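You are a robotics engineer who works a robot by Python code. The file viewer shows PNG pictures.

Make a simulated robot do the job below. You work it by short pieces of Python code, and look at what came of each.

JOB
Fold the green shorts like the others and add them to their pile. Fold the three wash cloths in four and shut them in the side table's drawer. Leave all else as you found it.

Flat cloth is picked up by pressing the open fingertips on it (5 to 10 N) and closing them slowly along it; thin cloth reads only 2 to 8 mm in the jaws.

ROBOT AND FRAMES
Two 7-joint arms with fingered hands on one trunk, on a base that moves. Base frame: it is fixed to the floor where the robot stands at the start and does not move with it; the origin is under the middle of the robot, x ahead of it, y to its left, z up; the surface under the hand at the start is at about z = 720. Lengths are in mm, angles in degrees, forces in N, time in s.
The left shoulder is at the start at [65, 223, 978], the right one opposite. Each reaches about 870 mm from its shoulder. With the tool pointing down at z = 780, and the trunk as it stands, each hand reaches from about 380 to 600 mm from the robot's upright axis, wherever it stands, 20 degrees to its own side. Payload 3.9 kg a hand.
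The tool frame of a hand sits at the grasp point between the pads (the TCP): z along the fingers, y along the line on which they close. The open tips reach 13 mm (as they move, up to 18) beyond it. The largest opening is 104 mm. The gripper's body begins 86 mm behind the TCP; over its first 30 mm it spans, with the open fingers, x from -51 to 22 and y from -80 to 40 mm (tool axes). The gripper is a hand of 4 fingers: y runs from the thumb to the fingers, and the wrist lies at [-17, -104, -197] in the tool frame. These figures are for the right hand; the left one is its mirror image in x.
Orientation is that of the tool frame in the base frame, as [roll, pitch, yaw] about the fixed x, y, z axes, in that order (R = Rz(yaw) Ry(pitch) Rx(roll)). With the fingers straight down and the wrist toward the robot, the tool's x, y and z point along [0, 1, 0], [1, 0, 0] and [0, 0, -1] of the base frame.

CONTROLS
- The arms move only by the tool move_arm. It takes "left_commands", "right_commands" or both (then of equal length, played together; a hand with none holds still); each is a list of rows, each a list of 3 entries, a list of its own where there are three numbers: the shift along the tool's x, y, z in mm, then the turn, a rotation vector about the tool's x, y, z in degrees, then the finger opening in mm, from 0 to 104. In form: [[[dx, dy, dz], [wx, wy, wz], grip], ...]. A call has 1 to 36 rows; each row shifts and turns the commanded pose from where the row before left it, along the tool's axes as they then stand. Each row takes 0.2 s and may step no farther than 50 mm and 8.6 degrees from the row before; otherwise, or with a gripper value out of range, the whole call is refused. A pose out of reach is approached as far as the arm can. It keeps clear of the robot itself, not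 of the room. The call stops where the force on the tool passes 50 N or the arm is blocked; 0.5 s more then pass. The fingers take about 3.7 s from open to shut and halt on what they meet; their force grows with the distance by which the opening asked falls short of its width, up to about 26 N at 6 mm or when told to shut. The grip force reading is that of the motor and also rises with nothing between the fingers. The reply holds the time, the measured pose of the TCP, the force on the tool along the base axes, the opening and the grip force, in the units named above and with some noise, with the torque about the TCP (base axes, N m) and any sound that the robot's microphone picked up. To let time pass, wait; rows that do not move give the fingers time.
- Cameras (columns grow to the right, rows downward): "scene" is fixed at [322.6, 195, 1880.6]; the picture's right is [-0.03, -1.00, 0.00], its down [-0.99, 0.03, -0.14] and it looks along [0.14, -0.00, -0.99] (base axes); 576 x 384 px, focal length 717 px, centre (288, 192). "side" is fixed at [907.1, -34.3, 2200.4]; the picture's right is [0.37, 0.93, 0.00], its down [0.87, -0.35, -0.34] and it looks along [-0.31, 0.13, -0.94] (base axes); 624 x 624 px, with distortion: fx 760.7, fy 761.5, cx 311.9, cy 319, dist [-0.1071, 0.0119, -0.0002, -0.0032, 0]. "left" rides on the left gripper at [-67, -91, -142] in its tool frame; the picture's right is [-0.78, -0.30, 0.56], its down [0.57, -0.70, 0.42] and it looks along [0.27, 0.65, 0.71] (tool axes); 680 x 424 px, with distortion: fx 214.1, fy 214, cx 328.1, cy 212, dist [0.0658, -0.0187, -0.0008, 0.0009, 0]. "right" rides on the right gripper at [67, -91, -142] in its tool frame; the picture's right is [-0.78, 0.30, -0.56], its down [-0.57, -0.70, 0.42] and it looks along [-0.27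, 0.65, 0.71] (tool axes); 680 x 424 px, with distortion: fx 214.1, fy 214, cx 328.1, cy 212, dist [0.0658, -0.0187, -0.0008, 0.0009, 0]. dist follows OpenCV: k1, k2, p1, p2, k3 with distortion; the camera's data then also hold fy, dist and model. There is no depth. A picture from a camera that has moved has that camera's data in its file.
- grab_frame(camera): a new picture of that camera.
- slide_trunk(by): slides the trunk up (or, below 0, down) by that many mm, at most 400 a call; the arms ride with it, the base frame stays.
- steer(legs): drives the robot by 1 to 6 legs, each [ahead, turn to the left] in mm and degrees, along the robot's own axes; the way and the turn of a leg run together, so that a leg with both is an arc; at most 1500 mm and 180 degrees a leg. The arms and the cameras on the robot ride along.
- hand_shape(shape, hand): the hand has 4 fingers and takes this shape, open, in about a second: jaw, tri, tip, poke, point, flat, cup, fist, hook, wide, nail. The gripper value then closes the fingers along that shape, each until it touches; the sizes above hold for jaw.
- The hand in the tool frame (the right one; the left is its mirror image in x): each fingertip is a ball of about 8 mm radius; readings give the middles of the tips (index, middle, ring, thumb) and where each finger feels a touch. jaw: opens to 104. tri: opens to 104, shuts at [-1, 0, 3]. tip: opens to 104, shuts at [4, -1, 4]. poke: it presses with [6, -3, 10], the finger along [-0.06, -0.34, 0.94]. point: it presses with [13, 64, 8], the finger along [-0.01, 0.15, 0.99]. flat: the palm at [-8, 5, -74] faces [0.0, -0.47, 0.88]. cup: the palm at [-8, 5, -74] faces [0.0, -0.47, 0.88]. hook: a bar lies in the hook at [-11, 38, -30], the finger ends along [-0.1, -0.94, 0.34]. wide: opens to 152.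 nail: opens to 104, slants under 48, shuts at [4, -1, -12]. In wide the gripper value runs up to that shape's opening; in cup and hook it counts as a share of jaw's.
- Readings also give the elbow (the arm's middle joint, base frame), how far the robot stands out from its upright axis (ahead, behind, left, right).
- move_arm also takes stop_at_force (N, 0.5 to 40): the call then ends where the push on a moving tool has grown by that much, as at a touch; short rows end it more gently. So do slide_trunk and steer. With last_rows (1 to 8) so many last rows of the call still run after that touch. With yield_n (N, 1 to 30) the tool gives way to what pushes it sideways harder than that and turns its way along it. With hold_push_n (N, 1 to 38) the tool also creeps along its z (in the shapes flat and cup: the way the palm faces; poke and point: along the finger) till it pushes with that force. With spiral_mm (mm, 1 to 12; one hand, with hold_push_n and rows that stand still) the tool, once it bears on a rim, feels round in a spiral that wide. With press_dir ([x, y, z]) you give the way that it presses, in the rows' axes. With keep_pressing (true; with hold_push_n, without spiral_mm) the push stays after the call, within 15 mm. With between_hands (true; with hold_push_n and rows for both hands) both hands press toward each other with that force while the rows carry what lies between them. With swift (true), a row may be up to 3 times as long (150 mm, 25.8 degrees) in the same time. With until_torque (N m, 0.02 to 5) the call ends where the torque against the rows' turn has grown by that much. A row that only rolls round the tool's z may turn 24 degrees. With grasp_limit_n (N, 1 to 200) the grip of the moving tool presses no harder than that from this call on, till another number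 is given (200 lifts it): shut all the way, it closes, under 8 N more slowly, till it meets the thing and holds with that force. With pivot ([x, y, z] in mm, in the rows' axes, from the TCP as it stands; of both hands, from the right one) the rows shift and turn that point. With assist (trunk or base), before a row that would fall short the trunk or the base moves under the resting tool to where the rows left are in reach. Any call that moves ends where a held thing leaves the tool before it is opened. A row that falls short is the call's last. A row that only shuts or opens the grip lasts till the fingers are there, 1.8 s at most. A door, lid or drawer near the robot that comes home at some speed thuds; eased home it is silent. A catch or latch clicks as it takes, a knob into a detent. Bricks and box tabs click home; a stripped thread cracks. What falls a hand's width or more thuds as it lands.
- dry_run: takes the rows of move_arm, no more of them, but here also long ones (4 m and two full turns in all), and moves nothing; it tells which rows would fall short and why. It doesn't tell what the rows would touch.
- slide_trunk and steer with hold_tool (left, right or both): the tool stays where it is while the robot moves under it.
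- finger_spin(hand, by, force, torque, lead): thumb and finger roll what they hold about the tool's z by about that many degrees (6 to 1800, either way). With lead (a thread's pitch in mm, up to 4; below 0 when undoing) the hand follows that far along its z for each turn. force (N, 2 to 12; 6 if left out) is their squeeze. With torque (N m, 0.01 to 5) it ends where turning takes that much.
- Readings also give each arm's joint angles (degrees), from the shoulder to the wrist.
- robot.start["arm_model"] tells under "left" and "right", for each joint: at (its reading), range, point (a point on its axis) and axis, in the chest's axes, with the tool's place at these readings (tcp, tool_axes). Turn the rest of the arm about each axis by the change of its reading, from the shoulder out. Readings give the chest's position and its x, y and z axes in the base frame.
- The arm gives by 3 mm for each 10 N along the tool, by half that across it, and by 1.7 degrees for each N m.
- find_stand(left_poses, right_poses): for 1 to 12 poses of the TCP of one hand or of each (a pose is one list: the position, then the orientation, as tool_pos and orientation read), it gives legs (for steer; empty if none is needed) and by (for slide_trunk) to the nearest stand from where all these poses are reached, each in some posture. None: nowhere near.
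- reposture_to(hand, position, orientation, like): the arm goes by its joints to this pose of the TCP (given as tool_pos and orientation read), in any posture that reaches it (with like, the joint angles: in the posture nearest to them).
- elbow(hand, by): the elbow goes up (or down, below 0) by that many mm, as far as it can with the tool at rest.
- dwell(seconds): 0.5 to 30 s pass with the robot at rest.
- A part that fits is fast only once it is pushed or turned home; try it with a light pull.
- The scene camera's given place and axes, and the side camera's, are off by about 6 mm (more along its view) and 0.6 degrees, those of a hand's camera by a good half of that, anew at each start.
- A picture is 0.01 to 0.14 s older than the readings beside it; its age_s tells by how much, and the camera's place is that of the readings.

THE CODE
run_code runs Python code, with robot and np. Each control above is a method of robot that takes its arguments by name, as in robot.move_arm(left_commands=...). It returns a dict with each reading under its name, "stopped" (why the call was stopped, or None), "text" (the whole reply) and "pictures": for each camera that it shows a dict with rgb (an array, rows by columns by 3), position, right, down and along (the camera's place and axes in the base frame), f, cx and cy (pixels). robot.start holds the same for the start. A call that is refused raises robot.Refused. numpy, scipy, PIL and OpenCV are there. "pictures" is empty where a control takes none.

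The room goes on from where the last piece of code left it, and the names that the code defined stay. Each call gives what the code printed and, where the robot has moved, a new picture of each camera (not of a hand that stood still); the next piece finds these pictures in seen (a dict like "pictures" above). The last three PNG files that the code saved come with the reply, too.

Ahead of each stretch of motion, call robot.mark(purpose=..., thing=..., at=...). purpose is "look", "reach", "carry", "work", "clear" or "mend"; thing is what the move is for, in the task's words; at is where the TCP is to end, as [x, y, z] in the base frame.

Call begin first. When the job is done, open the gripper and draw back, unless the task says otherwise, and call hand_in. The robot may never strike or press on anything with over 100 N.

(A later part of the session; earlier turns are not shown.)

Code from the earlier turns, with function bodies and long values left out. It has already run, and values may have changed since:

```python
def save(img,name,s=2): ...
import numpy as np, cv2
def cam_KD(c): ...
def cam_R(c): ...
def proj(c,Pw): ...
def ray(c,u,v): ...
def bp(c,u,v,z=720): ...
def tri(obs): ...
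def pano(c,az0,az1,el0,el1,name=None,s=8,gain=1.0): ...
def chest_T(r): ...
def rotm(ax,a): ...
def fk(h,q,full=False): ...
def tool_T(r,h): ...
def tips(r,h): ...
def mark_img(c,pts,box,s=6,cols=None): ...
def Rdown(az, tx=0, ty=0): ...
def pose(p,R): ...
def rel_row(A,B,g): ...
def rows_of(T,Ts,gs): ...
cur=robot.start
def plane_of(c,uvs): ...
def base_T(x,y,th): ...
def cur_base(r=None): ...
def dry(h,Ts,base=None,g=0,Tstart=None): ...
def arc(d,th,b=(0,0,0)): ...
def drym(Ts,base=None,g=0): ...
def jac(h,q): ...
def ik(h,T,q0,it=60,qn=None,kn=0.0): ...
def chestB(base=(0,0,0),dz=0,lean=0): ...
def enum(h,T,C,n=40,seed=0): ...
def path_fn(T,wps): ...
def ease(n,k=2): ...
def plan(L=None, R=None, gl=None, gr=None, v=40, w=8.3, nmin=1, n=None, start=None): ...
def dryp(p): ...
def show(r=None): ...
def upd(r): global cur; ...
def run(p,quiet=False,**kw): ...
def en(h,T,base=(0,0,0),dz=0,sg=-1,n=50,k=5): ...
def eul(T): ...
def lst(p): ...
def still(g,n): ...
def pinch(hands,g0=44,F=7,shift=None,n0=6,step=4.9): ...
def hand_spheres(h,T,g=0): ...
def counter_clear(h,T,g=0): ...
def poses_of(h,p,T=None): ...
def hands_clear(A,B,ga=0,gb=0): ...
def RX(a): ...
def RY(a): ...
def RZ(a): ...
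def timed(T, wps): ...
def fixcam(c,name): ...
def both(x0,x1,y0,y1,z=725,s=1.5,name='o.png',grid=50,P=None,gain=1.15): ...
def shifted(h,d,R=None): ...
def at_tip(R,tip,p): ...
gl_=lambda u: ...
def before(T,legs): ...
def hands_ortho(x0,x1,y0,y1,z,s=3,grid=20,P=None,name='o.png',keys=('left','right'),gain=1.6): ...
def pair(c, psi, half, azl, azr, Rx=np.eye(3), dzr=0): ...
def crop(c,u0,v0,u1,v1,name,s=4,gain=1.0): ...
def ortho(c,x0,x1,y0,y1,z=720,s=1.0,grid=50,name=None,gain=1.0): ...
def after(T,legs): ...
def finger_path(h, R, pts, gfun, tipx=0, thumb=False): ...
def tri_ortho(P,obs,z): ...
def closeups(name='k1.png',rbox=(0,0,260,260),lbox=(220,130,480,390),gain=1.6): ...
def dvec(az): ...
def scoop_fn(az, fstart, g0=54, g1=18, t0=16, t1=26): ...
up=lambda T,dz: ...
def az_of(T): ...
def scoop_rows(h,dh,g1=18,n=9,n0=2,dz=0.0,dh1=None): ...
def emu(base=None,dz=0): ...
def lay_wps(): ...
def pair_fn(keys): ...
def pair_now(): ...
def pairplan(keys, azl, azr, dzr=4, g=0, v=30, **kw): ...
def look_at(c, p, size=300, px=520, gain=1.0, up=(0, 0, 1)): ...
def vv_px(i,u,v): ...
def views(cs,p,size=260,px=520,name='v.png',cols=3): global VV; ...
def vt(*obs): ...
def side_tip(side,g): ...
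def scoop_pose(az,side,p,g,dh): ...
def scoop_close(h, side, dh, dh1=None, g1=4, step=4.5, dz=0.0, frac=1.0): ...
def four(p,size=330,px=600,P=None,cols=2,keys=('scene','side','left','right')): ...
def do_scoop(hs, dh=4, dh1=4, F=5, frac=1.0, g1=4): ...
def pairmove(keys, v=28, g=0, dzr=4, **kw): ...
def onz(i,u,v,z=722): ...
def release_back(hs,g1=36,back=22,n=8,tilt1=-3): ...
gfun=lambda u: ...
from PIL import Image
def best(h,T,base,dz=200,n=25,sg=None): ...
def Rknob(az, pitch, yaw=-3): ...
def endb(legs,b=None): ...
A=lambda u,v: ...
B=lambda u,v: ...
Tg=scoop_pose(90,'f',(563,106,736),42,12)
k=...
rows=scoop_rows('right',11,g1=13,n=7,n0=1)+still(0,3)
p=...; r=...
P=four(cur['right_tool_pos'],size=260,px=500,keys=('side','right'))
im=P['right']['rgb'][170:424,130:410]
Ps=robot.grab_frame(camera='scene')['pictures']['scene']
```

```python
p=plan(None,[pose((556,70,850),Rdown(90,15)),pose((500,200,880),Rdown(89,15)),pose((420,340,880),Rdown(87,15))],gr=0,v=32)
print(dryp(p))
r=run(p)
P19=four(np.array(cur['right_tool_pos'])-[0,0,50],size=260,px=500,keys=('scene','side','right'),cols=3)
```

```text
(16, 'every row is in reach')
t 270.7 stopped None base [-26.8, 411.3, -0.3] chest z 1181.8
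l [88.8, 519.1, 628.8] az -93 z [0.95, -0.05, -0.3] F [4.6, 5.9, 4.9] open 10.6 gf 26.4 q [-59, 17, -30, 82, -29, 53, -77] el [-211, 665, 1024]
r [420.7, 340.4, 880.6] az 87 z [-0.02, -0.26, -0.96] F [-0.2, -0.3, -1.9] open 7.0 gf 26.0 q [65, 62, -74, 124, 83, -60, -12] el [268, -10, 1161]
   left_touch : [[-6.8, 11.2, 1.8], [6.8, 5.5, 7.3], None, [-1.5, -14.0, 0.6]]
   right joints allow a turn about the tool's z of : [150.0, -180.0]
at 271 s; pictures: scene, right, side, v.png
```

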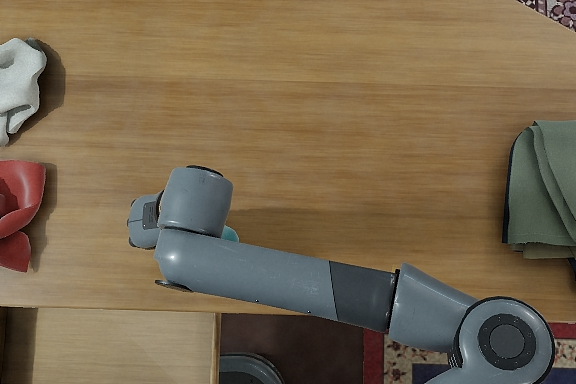

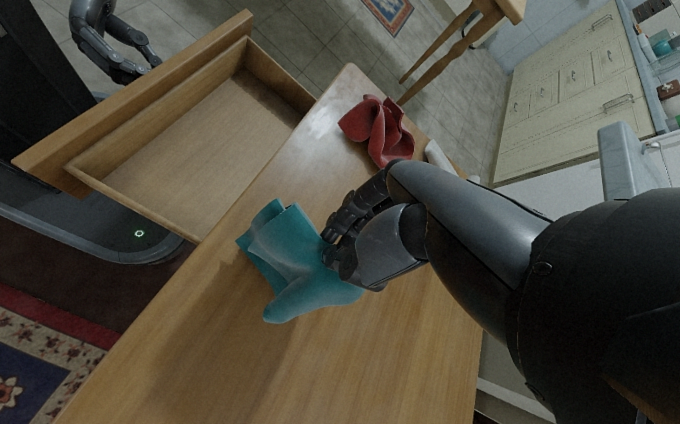

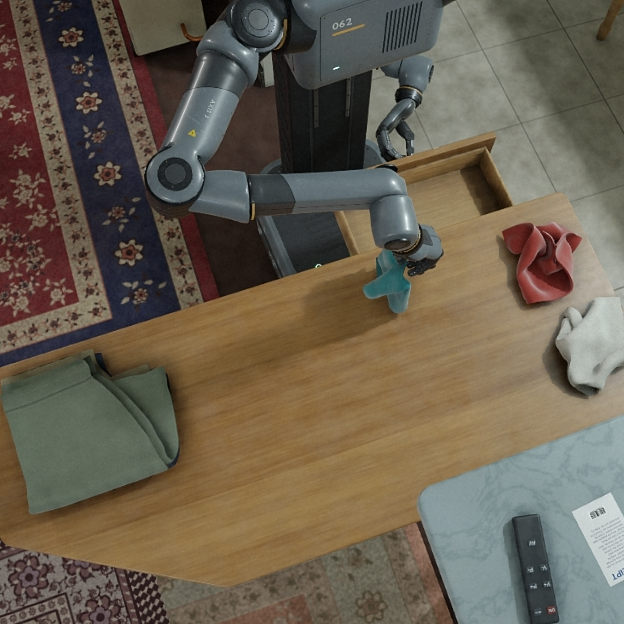

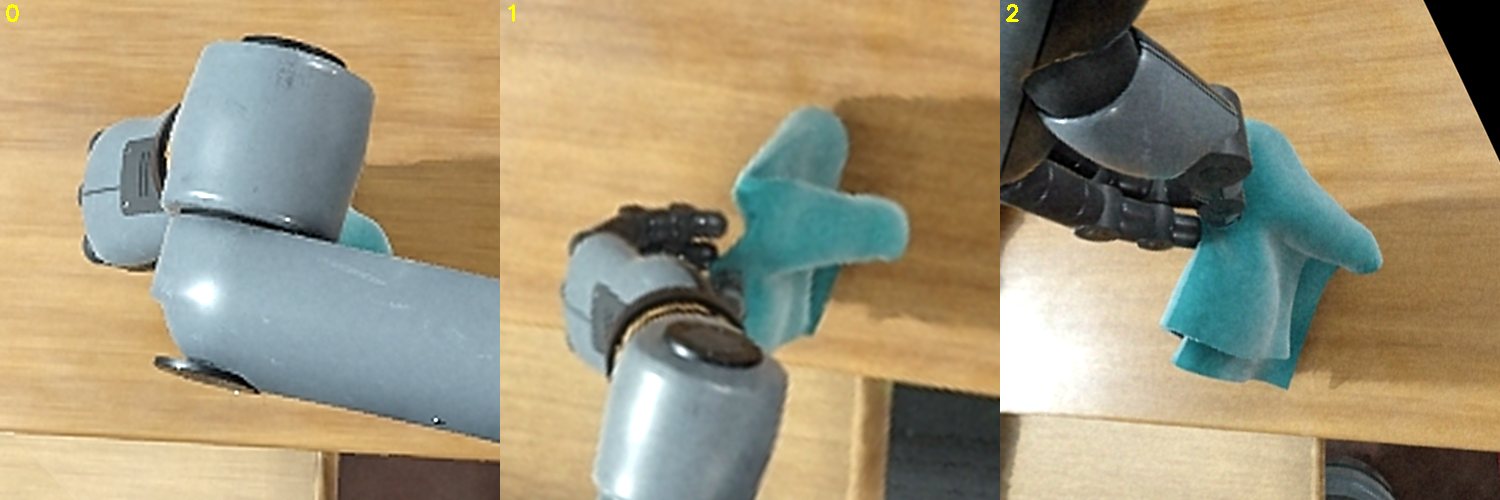

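```python
im=P19['right']['rgb'][170:350,210:400]
Image.fromarray(np.clip(im*1.8,0,255).astype(np.uint8)).resize((1140,1080),Image.BICUBIC).save('a.png')
im=P19['side']['rgb'][230:330,345:455]
Image.fromarray(np.clip(im*1.4,0,255).astype(np.uint8)).resize((1100,1000),Image.BICUBIC).save('b.png')
print(vt((1,900,230),(2,1376,262)),vt((1,815,335),(2,1289,388)),vt((1,738,190),(2,1245,122)))
c=P19['right']
for nm,(u,v),z in[('floor FL',(243,68),590),('rim FL',(246,39),660),('rim FR',(70,167),660),('front top L',(251,14),688),('front top R',(14,162),688)]:
    print(nm,bp(c,u,v,z+4))
```

```text
(array([423. , 272.8, 782.1]), array([1.6, 1.6])) (array([350.9, 327.1, 759.5]), array([4.2, 4.2])) (array([467.6, 333.7, 875.1]), array([0.6, 0.6]))
floor FL [162.7 702.4 594. ]
rim FL [161.4 701.9 664. ]
rim FR [142.3 333.5 664. ]
front top L [151.5 730.1 692. ]
front top R [121.7 308.6 692. ]
at 271 s; pictures: a.png, b.png
```

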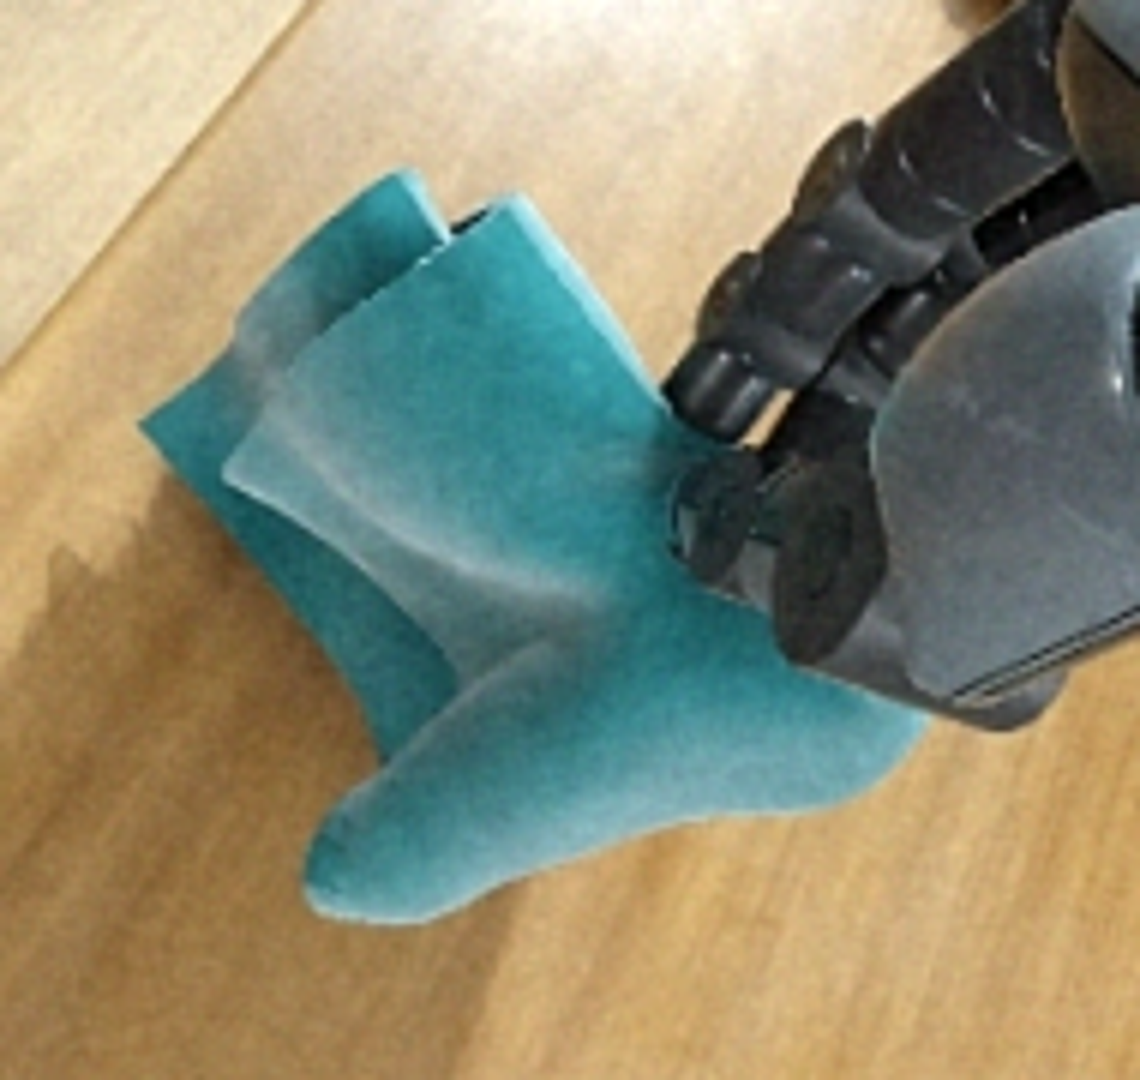

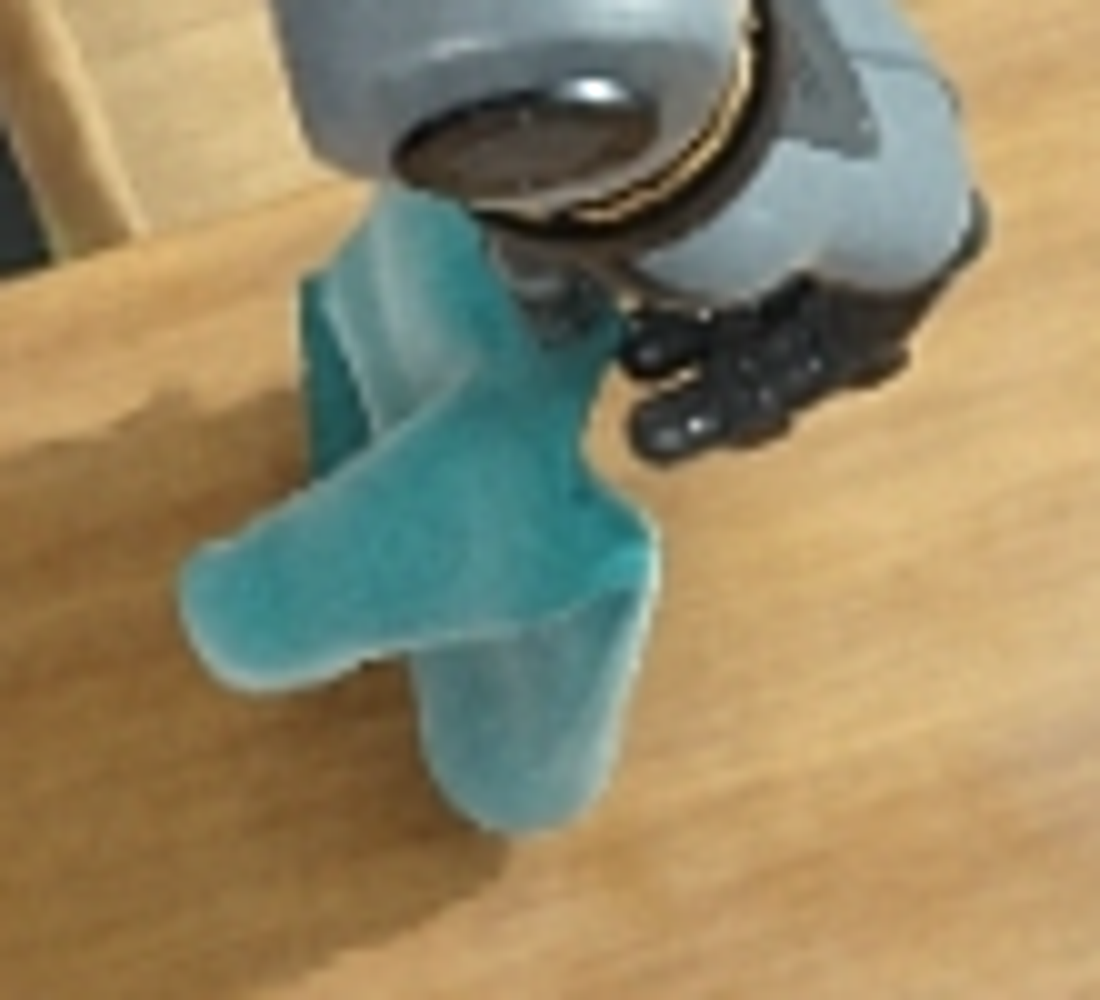

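```python
W=[pose((310,385,872),Rdown(87,15)),pose((238,403,835),Rdown(87,17)),pose((230,404,765),Rdown(87,20)),pose((230,410,718),Rdown(87,22)),pose((231,440,680),Rdown(87,24)),pose((232,468,650),Rdown(87,25))]
p=plan(None,W,gr=0,v=26)
print(dryp(p))
p2=plan(None,W+[pose((233,495,610),Rdown(87,25)),pose((233,530,640),Rdown(87,5)),pose((240,530,760),Rdown(87,0))],gr=0,v=26);print(dryp(p2))
print(min(hands_clear(tool_T(cur,'left'),T,10,10) for T in poses_of('right',p2)))
```

```text
(21, 'every row is in reach')
(34, 'every row is in reach')
106.00437300182861
at 272 s; pictures: scene, side
```

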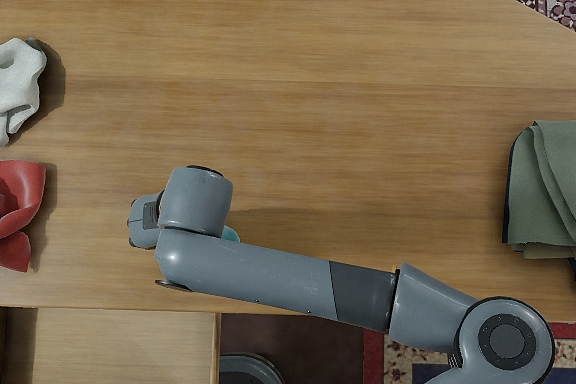

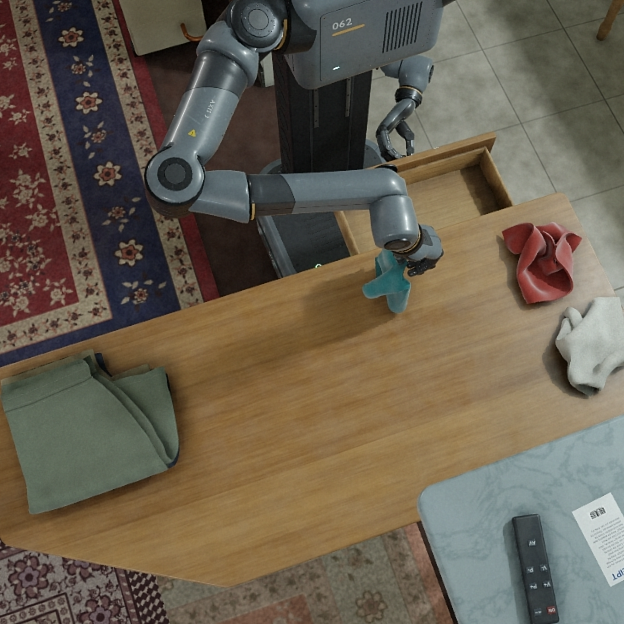

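```python
robot.mark(purpose='carry',thing='teal wash cloth',at=[233,495,610])
r=run(p)
P20=four((232,430,620),size=300,px=600,keys=('side','right'),cols=2)
```

```text
t 277.0 stopped None base [-26.8, 411.3, -0.3] chest z 1181.8
l [88.6, 519.1, 628.8] az -93 z [0.95, -0.05, -0.3] F [4.2, 6.6, 5.2] open 10.7 gf 25.8 q [-59, 17, -30, 82, -29, 53, -77] el [-211, 665, 1024]
r [232.3, 469.4, 649.4] az 87 z [-0.03, -0.42, -0.91] F [0.0, 0.0, -1.8] open 4.3 gf 26.0 q [21, 20, -82, 104, 23, -74, 0] el [157, 125, 921]
   left_touch : [[-6.9, 12.1, 0.4], [6.6, 4.7, 7.8], None, [-1.3, -14.8, -0.6]]
   right joints allow a turn about the tool's z of : [100.0, -100.0]
at 277 s; pictures: scene, right, side, v.png
```

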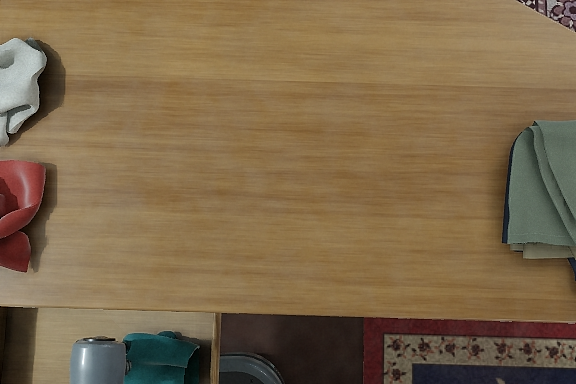

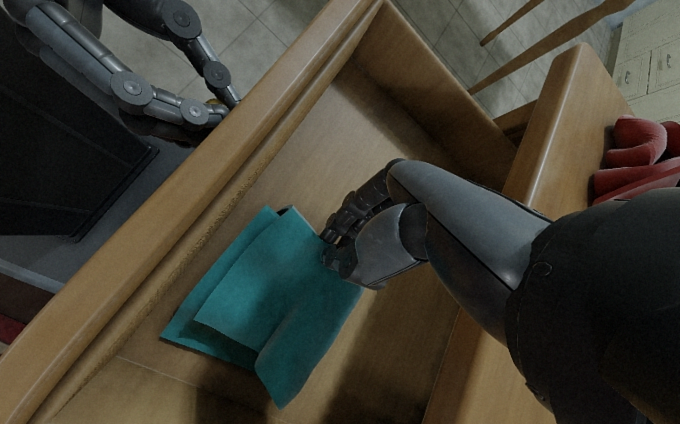

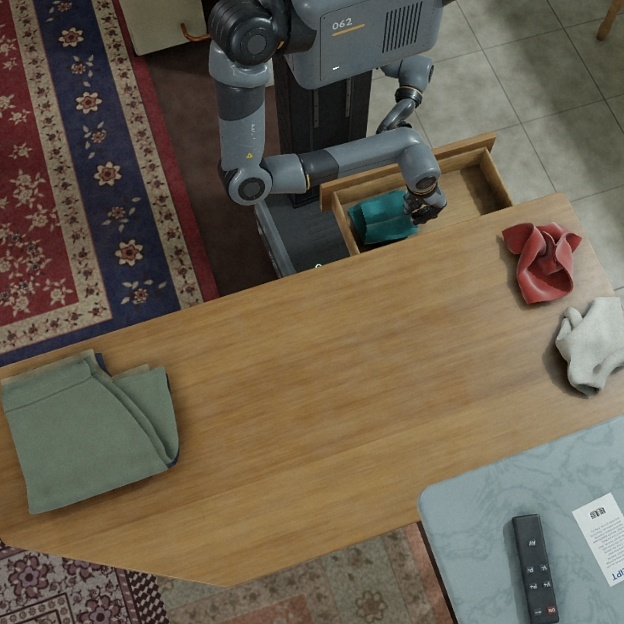

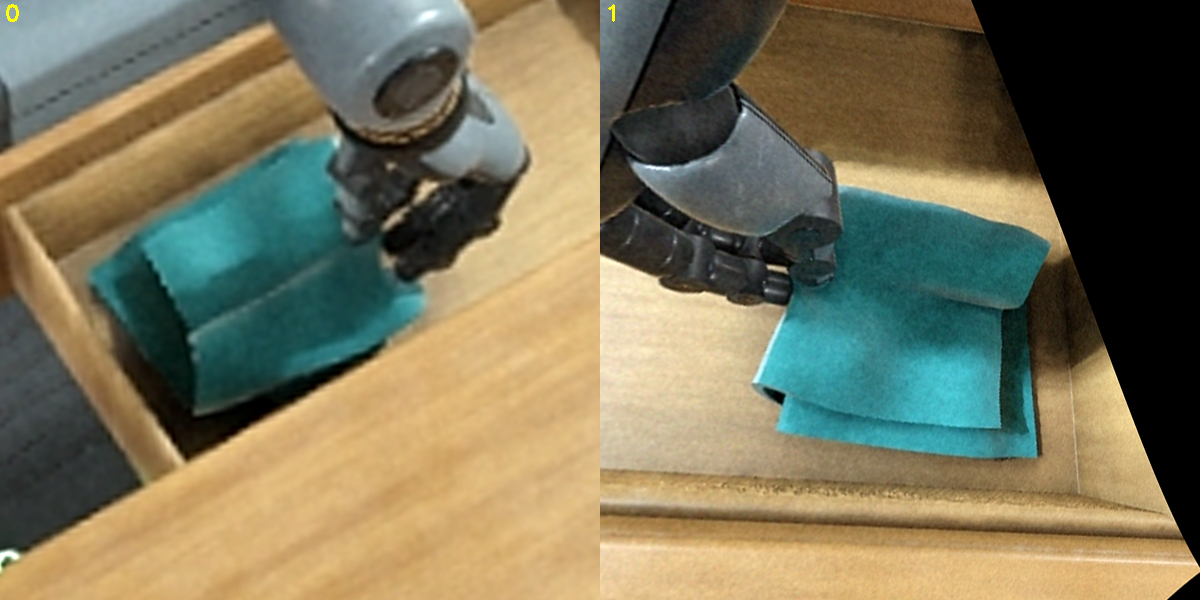

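```python
p=plan(None,[pose((233,480,625),Rdown(87,25)),pose((233,483,614),Rdown(87,25))],gr=0,v=16)
r=run(p,quiet=True)
p=plan(None,[pose((233,483,608),Rdown(87,25))],gr=0,n=2)
r=run(p,stop_at_force=3)
print(tips(cur,'right'))
robot.mark(purpose='clear',thing='teal wash cloth',at=[233,510,680])
T=tool_T(cur,'right');d=dvec(87);f0=T[:3,3]+T[:3,:3]@np.array([0,9,3.7])
gf=lambda u:min(30,8+22*u/0.45)
f=finger_path('right',lambda u:Rdown(87,25-15*min(1,u)),[(0,f0),(0.3,f0+d*8+[0,0,0.5]),(0.6,f0+d*30+[0,0,8]),(1,f0+d*45+[0,0,70])],gf)
p=plan(None,f,gr=gf,n=9);print(dryp(p))
r=run(p)
P21=four((232,420,610),size=260,px=600,keys=('scene','side','right'),cols=2)
```

```text
t 279.3 stopped stopped in row 2 (right hand): the force on the tool changed by as much as was asked; the commanded pose now lies on the row's line, as far along as the tool got base [-26.8, 411.3, -0.3] chest z 1181.8
l [89.2, 519.8, 629.2] az -93 z [0.95, -0.05, -0.3] F [1.6, 2.4, 1.2] open 10.9 gf 26.2 q [-59, 17, -30, 82, -29, 53, -77] el [-211, 665, 1024]
r [232.8, 483.5, 616.7] az 87 z [-0.02, -0.42, -0.91] F [0.1, -0.4, 1.2] open 3.8 gf 26.5 q [21, 15, -84, 95, 22, -70, -1] el [157, 147, 916]
   left_touch : [[-5.9, 13.7, 1.0], [6.9, 4.6, 9.2], None, [-0.5, -13.0, -0.8]]
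   right joints allow a turn about the tool's z of : [90.0, -80.0]
   stopped in row 2 (right hand) : the force on the tool changed by as much as was asked; the commanded pose now lies on the row's line, as far along as the tool got
[[225.6 493.6 608. ]
 [244.  492.6 608.1]
 [263.2 486.4 613.1]
 [232.4 478.7 618.5]]
(9, 'every row is in reach')
t 281.5 stopped None base [-26.8, 411.3, -0.3] chest z 1181.9
l [89.2, 519.8, 629.2] az -93 z [0.95, -0.05, -0.3] F [1.4, 2.4, 1.4] open 10.9 gf 26.4 q [-59, 17, -30, 82, -29, 53, -77] el [-211, 665, 1024]
r [234.2, 512.2, 685.9] az 87 z [-0.01, -0.18, -0.98] F [0.6, 0.2, -1.5] open 29.0 gf 0.1 q [19, 22, -80, 110, 22, -64, -1] el [149, 111, 921]
   left_touch : [[-6.7, 12.5, 1.1], [6.5, 4.8, 9.0], None, [-0.9, -14.4, -0.7]]
   right joints allow a turn about the tool's z of : [90.0, -130.0]
at 281 s; pictures: scene, right, side, v.png
```

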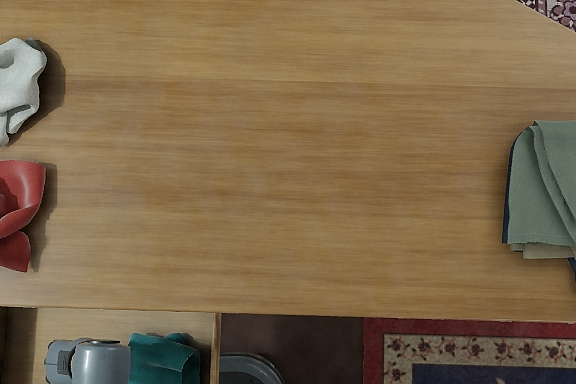

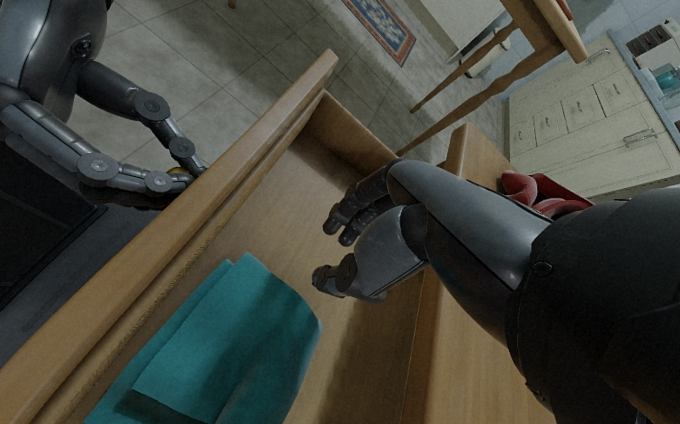

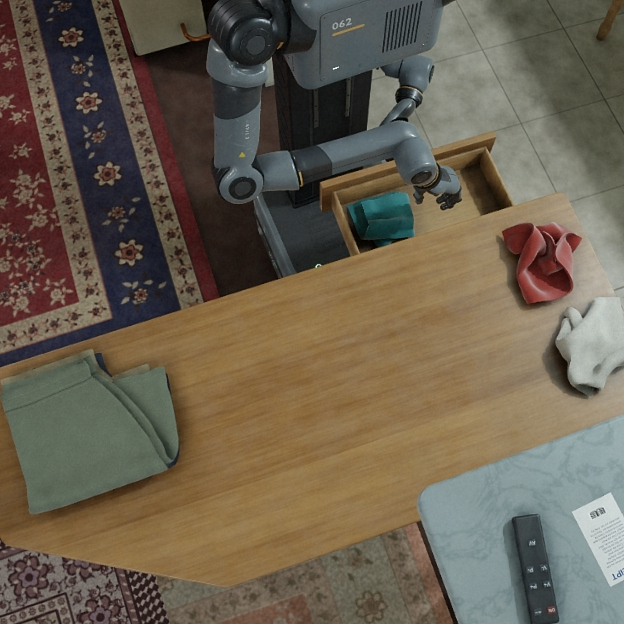

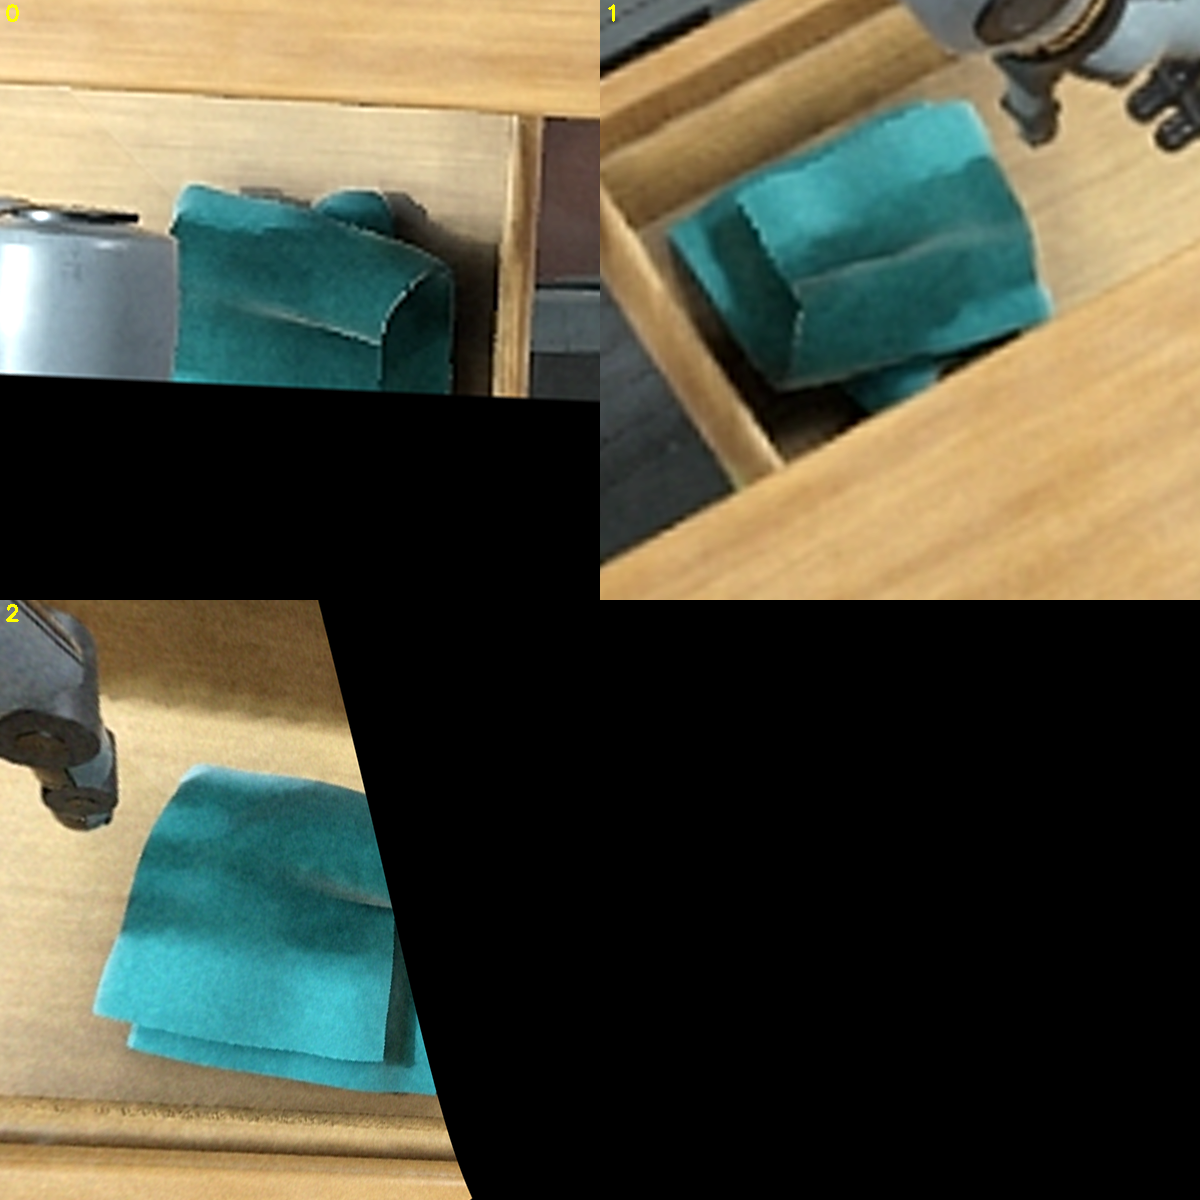

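```python
def avg(cam,n=6):
    fr=[robot.grab_frame(camera=cam)['pictures'][cam] for _ in range(n)]
    c=dict(fr[-1]);c['rgb']=np.mean([f['rgb'].astype(float) for f in fr],0).astype(np.uint8);return c
def zoom(c,x0,x1,y0,y1,s,fn,gam=0.7):
    im=c['rgb'][y0:y1,x0:x1].astype(float)/255
    im=np.clip(im/np.percentile(im,99.5),0,1)**gam
    Image.fromarray((im*255).astype(np.uint8)).resize((int((x1-x0)*s),int((y1-y0)*s)),Image.BICUBIC).save(fn)
Q={k:avg(k) for k in('scene','side','right')}
zoom(Q['scene'],115,225,315,384,11,'a.png');zoom(Q['side'],335,430,178,258,12,'b.png');zoom(Q['right'],70,350,235,424,4,'c.png')
```

```text
at 281 s; pictures: a.png, b.png, c.png
```

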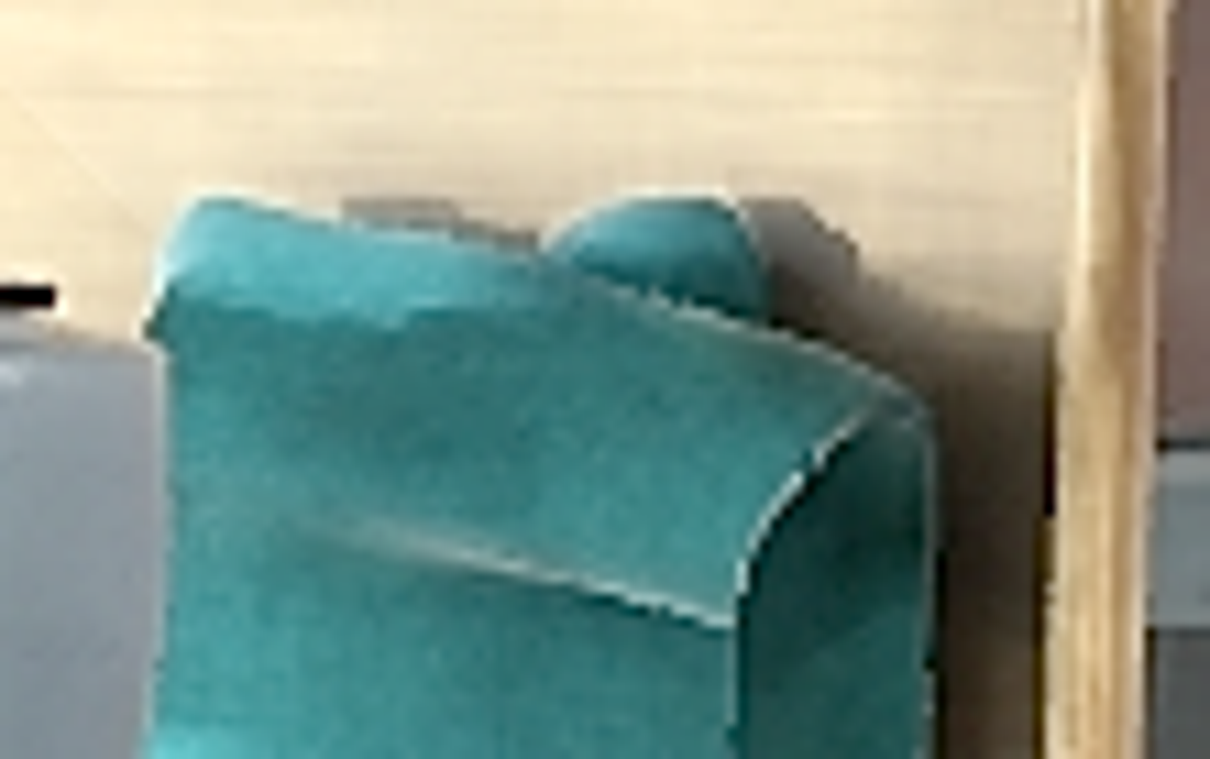

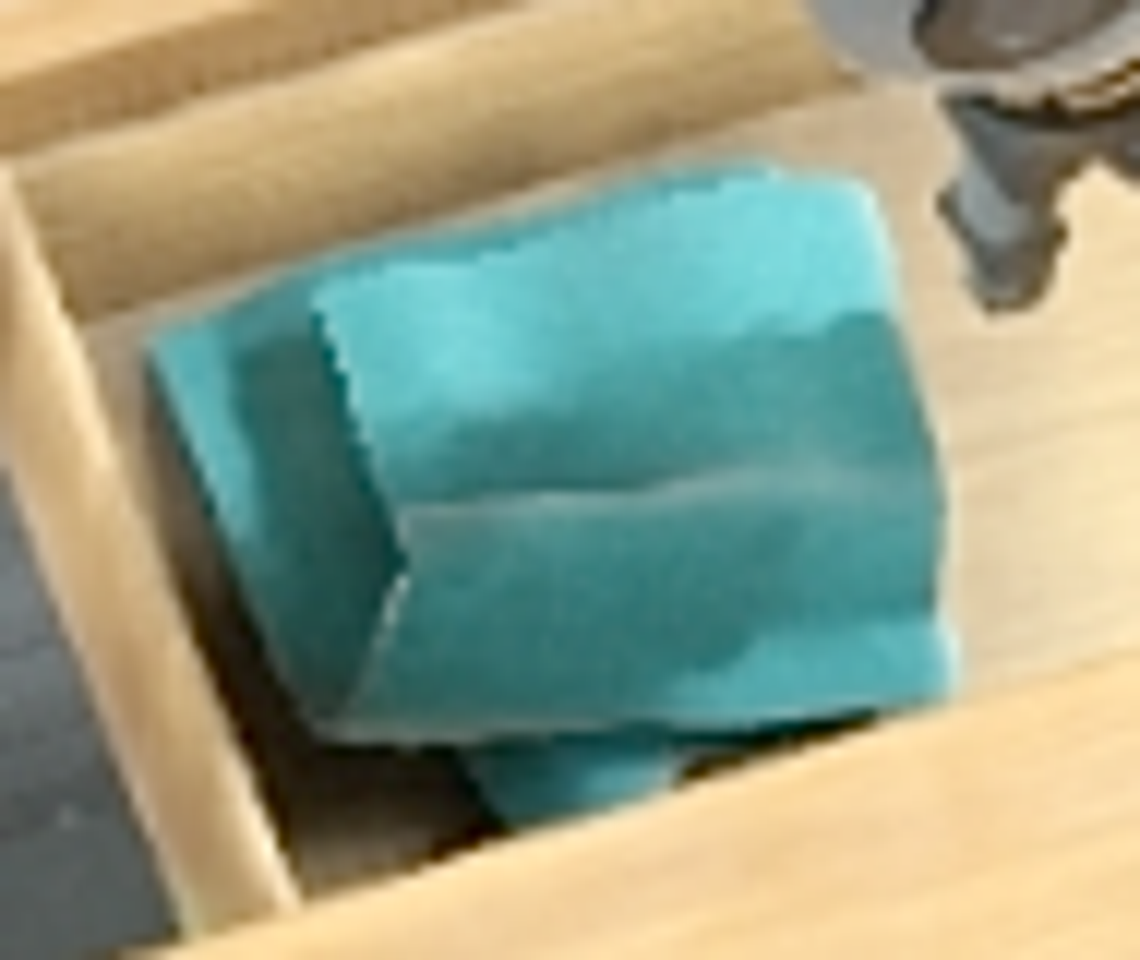

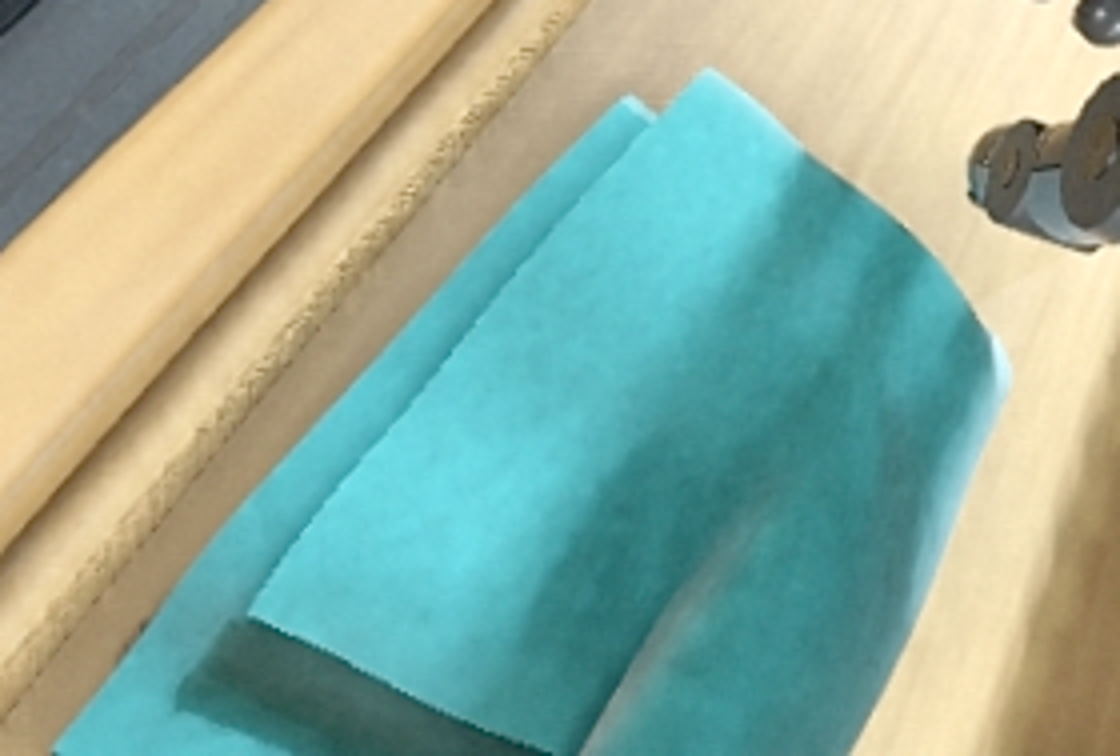

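```python
sc=fixcam(Q['scene'],'scene');sd=fixcam(Q['side'],'side');rc=Q['right']
A=lambda u,v:(sc,115+u/11-0.5,315+v/11-0.5)
B=lambda u,v:(sd,335+u/12-0.5,178+v/12-0.5)
C=lambda u,v:(rc,70+u/4-0.5,235+v/4-0.5)
def t3(*o):
    p,e=tri(list(o));return np.round(p,1),np.round(e,1)
print('M2',t3(A(915,405),B(325,735)))
print('pleat',t3(A(735,622),B(400,515)))
print('centre corner',t3(A(200,205),B(955,690)),t3(B(955,690),C(1008,365)))
print('bump left',t3(A(545,255),B(680,775)))
print('top corner',t3(B(315,300),C(250,615)))
print('near fold end',t3(B(865,185),C(708,70)))
print('low corner',t3(B(148,350),C(52,752)))
print('bump far',bp(*A(680,195),603),'bump right',bp(*A(770,300),603))
tp=tips(cur,'right');print(tp)
for t in tp: print(np.round((np.array(proj(sd,t))+0.5-[335,178])*12))
print('table edge in right cam',bp(rc,448,170,723),bp(rc,428,400,723))
```

```text
M2 (array([247.2, 351. , 630.4]), array([2.7, 2.7]))
pleat (array([217.1, 377.5, 647.7]), array([1.8, 1.8]))
centre corner (array([281.3, 465.2, 627.5]), array([0.2, 0.2])) (array([281.6, 466.6, 627.7]), array([1.5, 1.5]))
bump left (array([271.3, 414.1, 610.1]), array([0.4, 0.4]))
top corner (array([162.1, 387.4, 626.3]), array([4.6, 4.6]))
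near fold end (array([180.5, 493.1, 638. ]), array([2.1, 2.1]))
low corner (array([148.2, 358.4, 601.4]), array([4.1, 4.1]))
bump far [279.9 394.2 603. ] bump right [263.1 380.  603. ]
[[226.1 535.7 677.9]
 [246.2 533.4 678.1]
 [266.6 534.1 680.2]
 [232.8 488.8 687.1]]
[1203.  204.]
[1238.  295.]
[1290.  379.]
[1001.  291.]
table edge in right cam [317.1 657.7 723. ] [317.9 450.1 723. ]
at 281 s; pictures: none, as the robot has not moved
```

```python
DO=np.array([136,333,0.]);DA=-2.9   # inner front right corner, heading
def dloc(P): return (np.array(P)-DO)@RZ(DA)
def dw(u,v,z): return DO+RZ(DA)@np.array([u,v,0.])+[0,0,z]
BOX={'top':([181,-900,692],[700,460,723]),'rwall':([0,-10,590],[400,0,667]),'lwall':([0,371,590],[400,381,667]),'front':([-10,-10,590],[0,381,667]),'panel':([-28,-28,575],[-9,399,695])}
def dclear(h,Ts,g=0):
    out={}
    for T in (Ts if isinstance(Ts,list) else [Ts]):
        c,r=hand_spheres(h,T,g);l=dloc(c)
        for k,(a,b) in BOX.items():
            d=np.linalg.norm(np.maximum(np.maximum(np.array(a)-l,l-np.array(b)),0),axis=1)-r
            out[k]=round(min(out.get(k,999),d.min()))
    return out
print(dloc([317.9,450,0]),dloc([313.4,275,0]),dloc([334,659,0]))
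for az,tx,ty in[(105,20,0),(105,20,10),(105,20,-10),(110,22,-14),(110,22,14),(100,20,-18)]:
    R=Rdown(az,tx,ty)
    a=at_tip(R,(7,8,4),(283,442,610));b=at_tip(R,(7,8,4),(270,392,610))
    print(az,tx,ty,np.round(R[:,2],2),dclear('right',[a,b,up(a,40)]),np.round((hand_spheres('right',a)[0][:4]),0).tolist())
```

```text
[175.7 126.1   0. ] [180.1 -49.    0. ] [181.3 335.6   0. ]
105 20 0 [ 0.1 -0.3 -0.9] {'top': -14, 'rwall': 33, 'lwall': 182, 'front': 100, 'panel': 109} [[282.0, 442.0, 611.0], [300.0, 447.0, 610.0], [320.0, 453.0, 614.0], [293.0, 430.0, 617.0]]
105 20 10 [-0.1 -0.4 -0.9] {'top': -30, 'rwall': 35, 'lwall': 181, 'front': 113, 'panel': 122} [[282.0, 442.0, 611.0], [300.0, 446.0, 607.0], [321.0, 451.0, 607.0], [294.0, 430.0, 616.0]]
105 20 -10 [ 0.2 -0.3 -0.9] {'top': 5, 'rwall': 31, 'lwall': 185, 'front': 87, 'panel': 85} [[282.0, 442.0, 611.0], [300.0, 448.0, 613.0], [318.0, 455.0, 620.0], [293.0, 430.0, 618.0]]
110 22 -14 [ 0.3 -0.3 -0.9] {'top': 14, 'rwall': 32, 'lwall': 184, 'front': 78, 'panel': 80} [[282.0, 442.0, 611.0], [299.0, 450.0, 614.0], [316.0, 459.0, 622.0], [294.0, 431.0, 619.0]]
110 22 14 [-0.1 -0.4 -0.9] {'top': -33, 'rwall': 39, 'lwall': 175, 'front': 112, 'panel': 121} [[282.0, 442.0, 611.0], [300.0, 446.0, 606.0], [320.0, 453.0, 605.0], [295.0, 431.0, 616.0]]
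100 20 -18 [ 0.4 -0.3 -0.9] {'top': 9, 'rwall': 29, 'lwall': 188, 'front': 80, 'panel': 61} [[282.0, 442.0, 611.0], [300.0, 447.0, 615.0], [317.0, 454.0, 625.0], [291.0, 430.0, 619.0]]
at 281 s; pictures: none, as the robot has not moved
```

```python
for d in(20,35,50,70,90):
    p=plan([shifted('left',dvec(177.2)*d)],None,gl=0,n=4);print(d,dryp(p))
for az,tx,ty in[(100,12,-6)]:
    R=Rdown(az,tx,ty)
    a=at_tip(R,(7,8,4),(283-45,442,610));b=at_tip(R,(7,8,4),(270-45,392,610))
    print(dryp(plan(None,[up(a,70),a,b],gr=0)))
```

```text
20 (4, 'every row is in reach')
35 (4, 'every row is in reach')
50 (4, 'every row is in reach')
70 (4, 'every row is in reach')
90 (4, "left hand would fall short: row 4 (row 4: the arm would meet the robot's body; short by 13.0 mm and 0.0 degrees; no clear posture reaches the last pose from here; it does with the base -100.0 mm ahead and 0.0 to the left; it does with the tool turned by [-9.0, 0.0, -29.0] degrees about the base axes; with assist the robot looks for a place from which the rows are in reach)")
(7, 'every row is in reach')
at 281 s; pictures: scene, side
```

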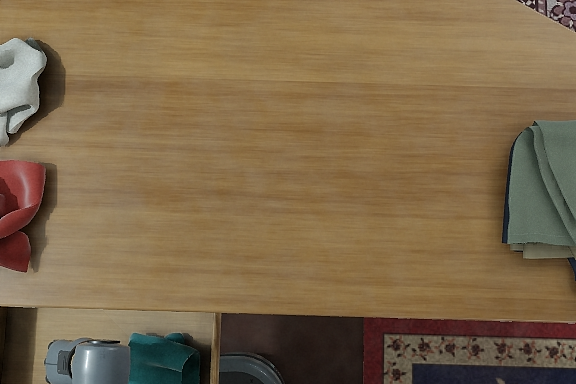

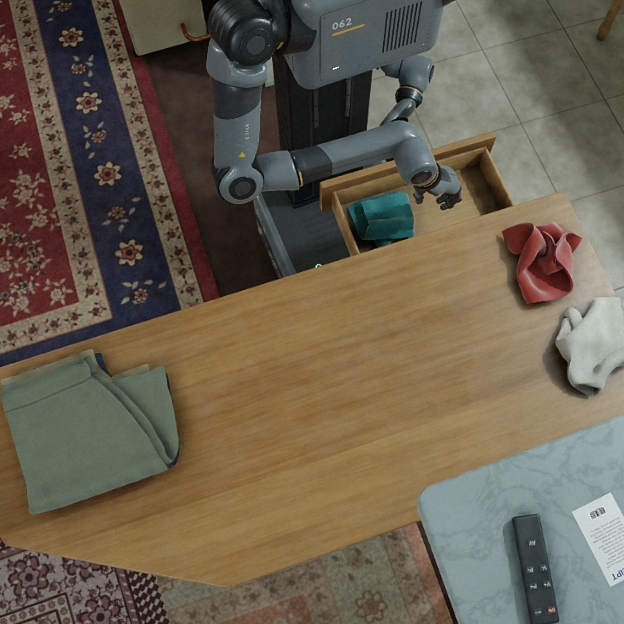

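```python
robot.mark(purpose='work',thing="the side table's drawer",at=[49,522,629])
x0=np.array(cur['left_tool_pos'])
p=plan([shifted('left',dvec(177.2)*40)],None,gl=0,n=4)
r=run(p,stop_at_force=12)
dd=np.array(cur['left_tool_pos'])-x0;print(dd)
Q={k:avg(k,4) for k in('scene','side','right')}
views([fixcam(Q['scene'],'scene'),fixcam(Q['side'],'side'),Q['right']],(190,420,615),size=220,px=500,cols=3)
```

```text
t 283.5 stopped None base [-26.8, 411.3, -0.3] chest z 1181.8
l [51.1, 522.1, 629.5] az -93 z [0.95, -0.05, -0.3] F [5.3, 3.7, 1.9] open 10.7 gf 25.8 q [-62, 17, -30, 79, -28, 57, -80] el [-219, 662, 1035]
r [234.4, 512.3, 685.8] az 87 z [-0.01, -0.18, -0.98] F [0.4, 0.2, -1.5] open 29.0 gf 0.1 q [19, 22, -80, 110, 22, -64, -1] el [149, 112, 921]
   left_touch : [[-6.5, 12.2, 1.1], [7.1, 5.2, 8.7], None, [-0.9, -13.7, -0.9]]
   left joints allow a turn about the tool's z of : [30.0, -50.0]
[-38.1   2.3   0.3]
at 283 s; pictures: scene, left, side, v.png
```

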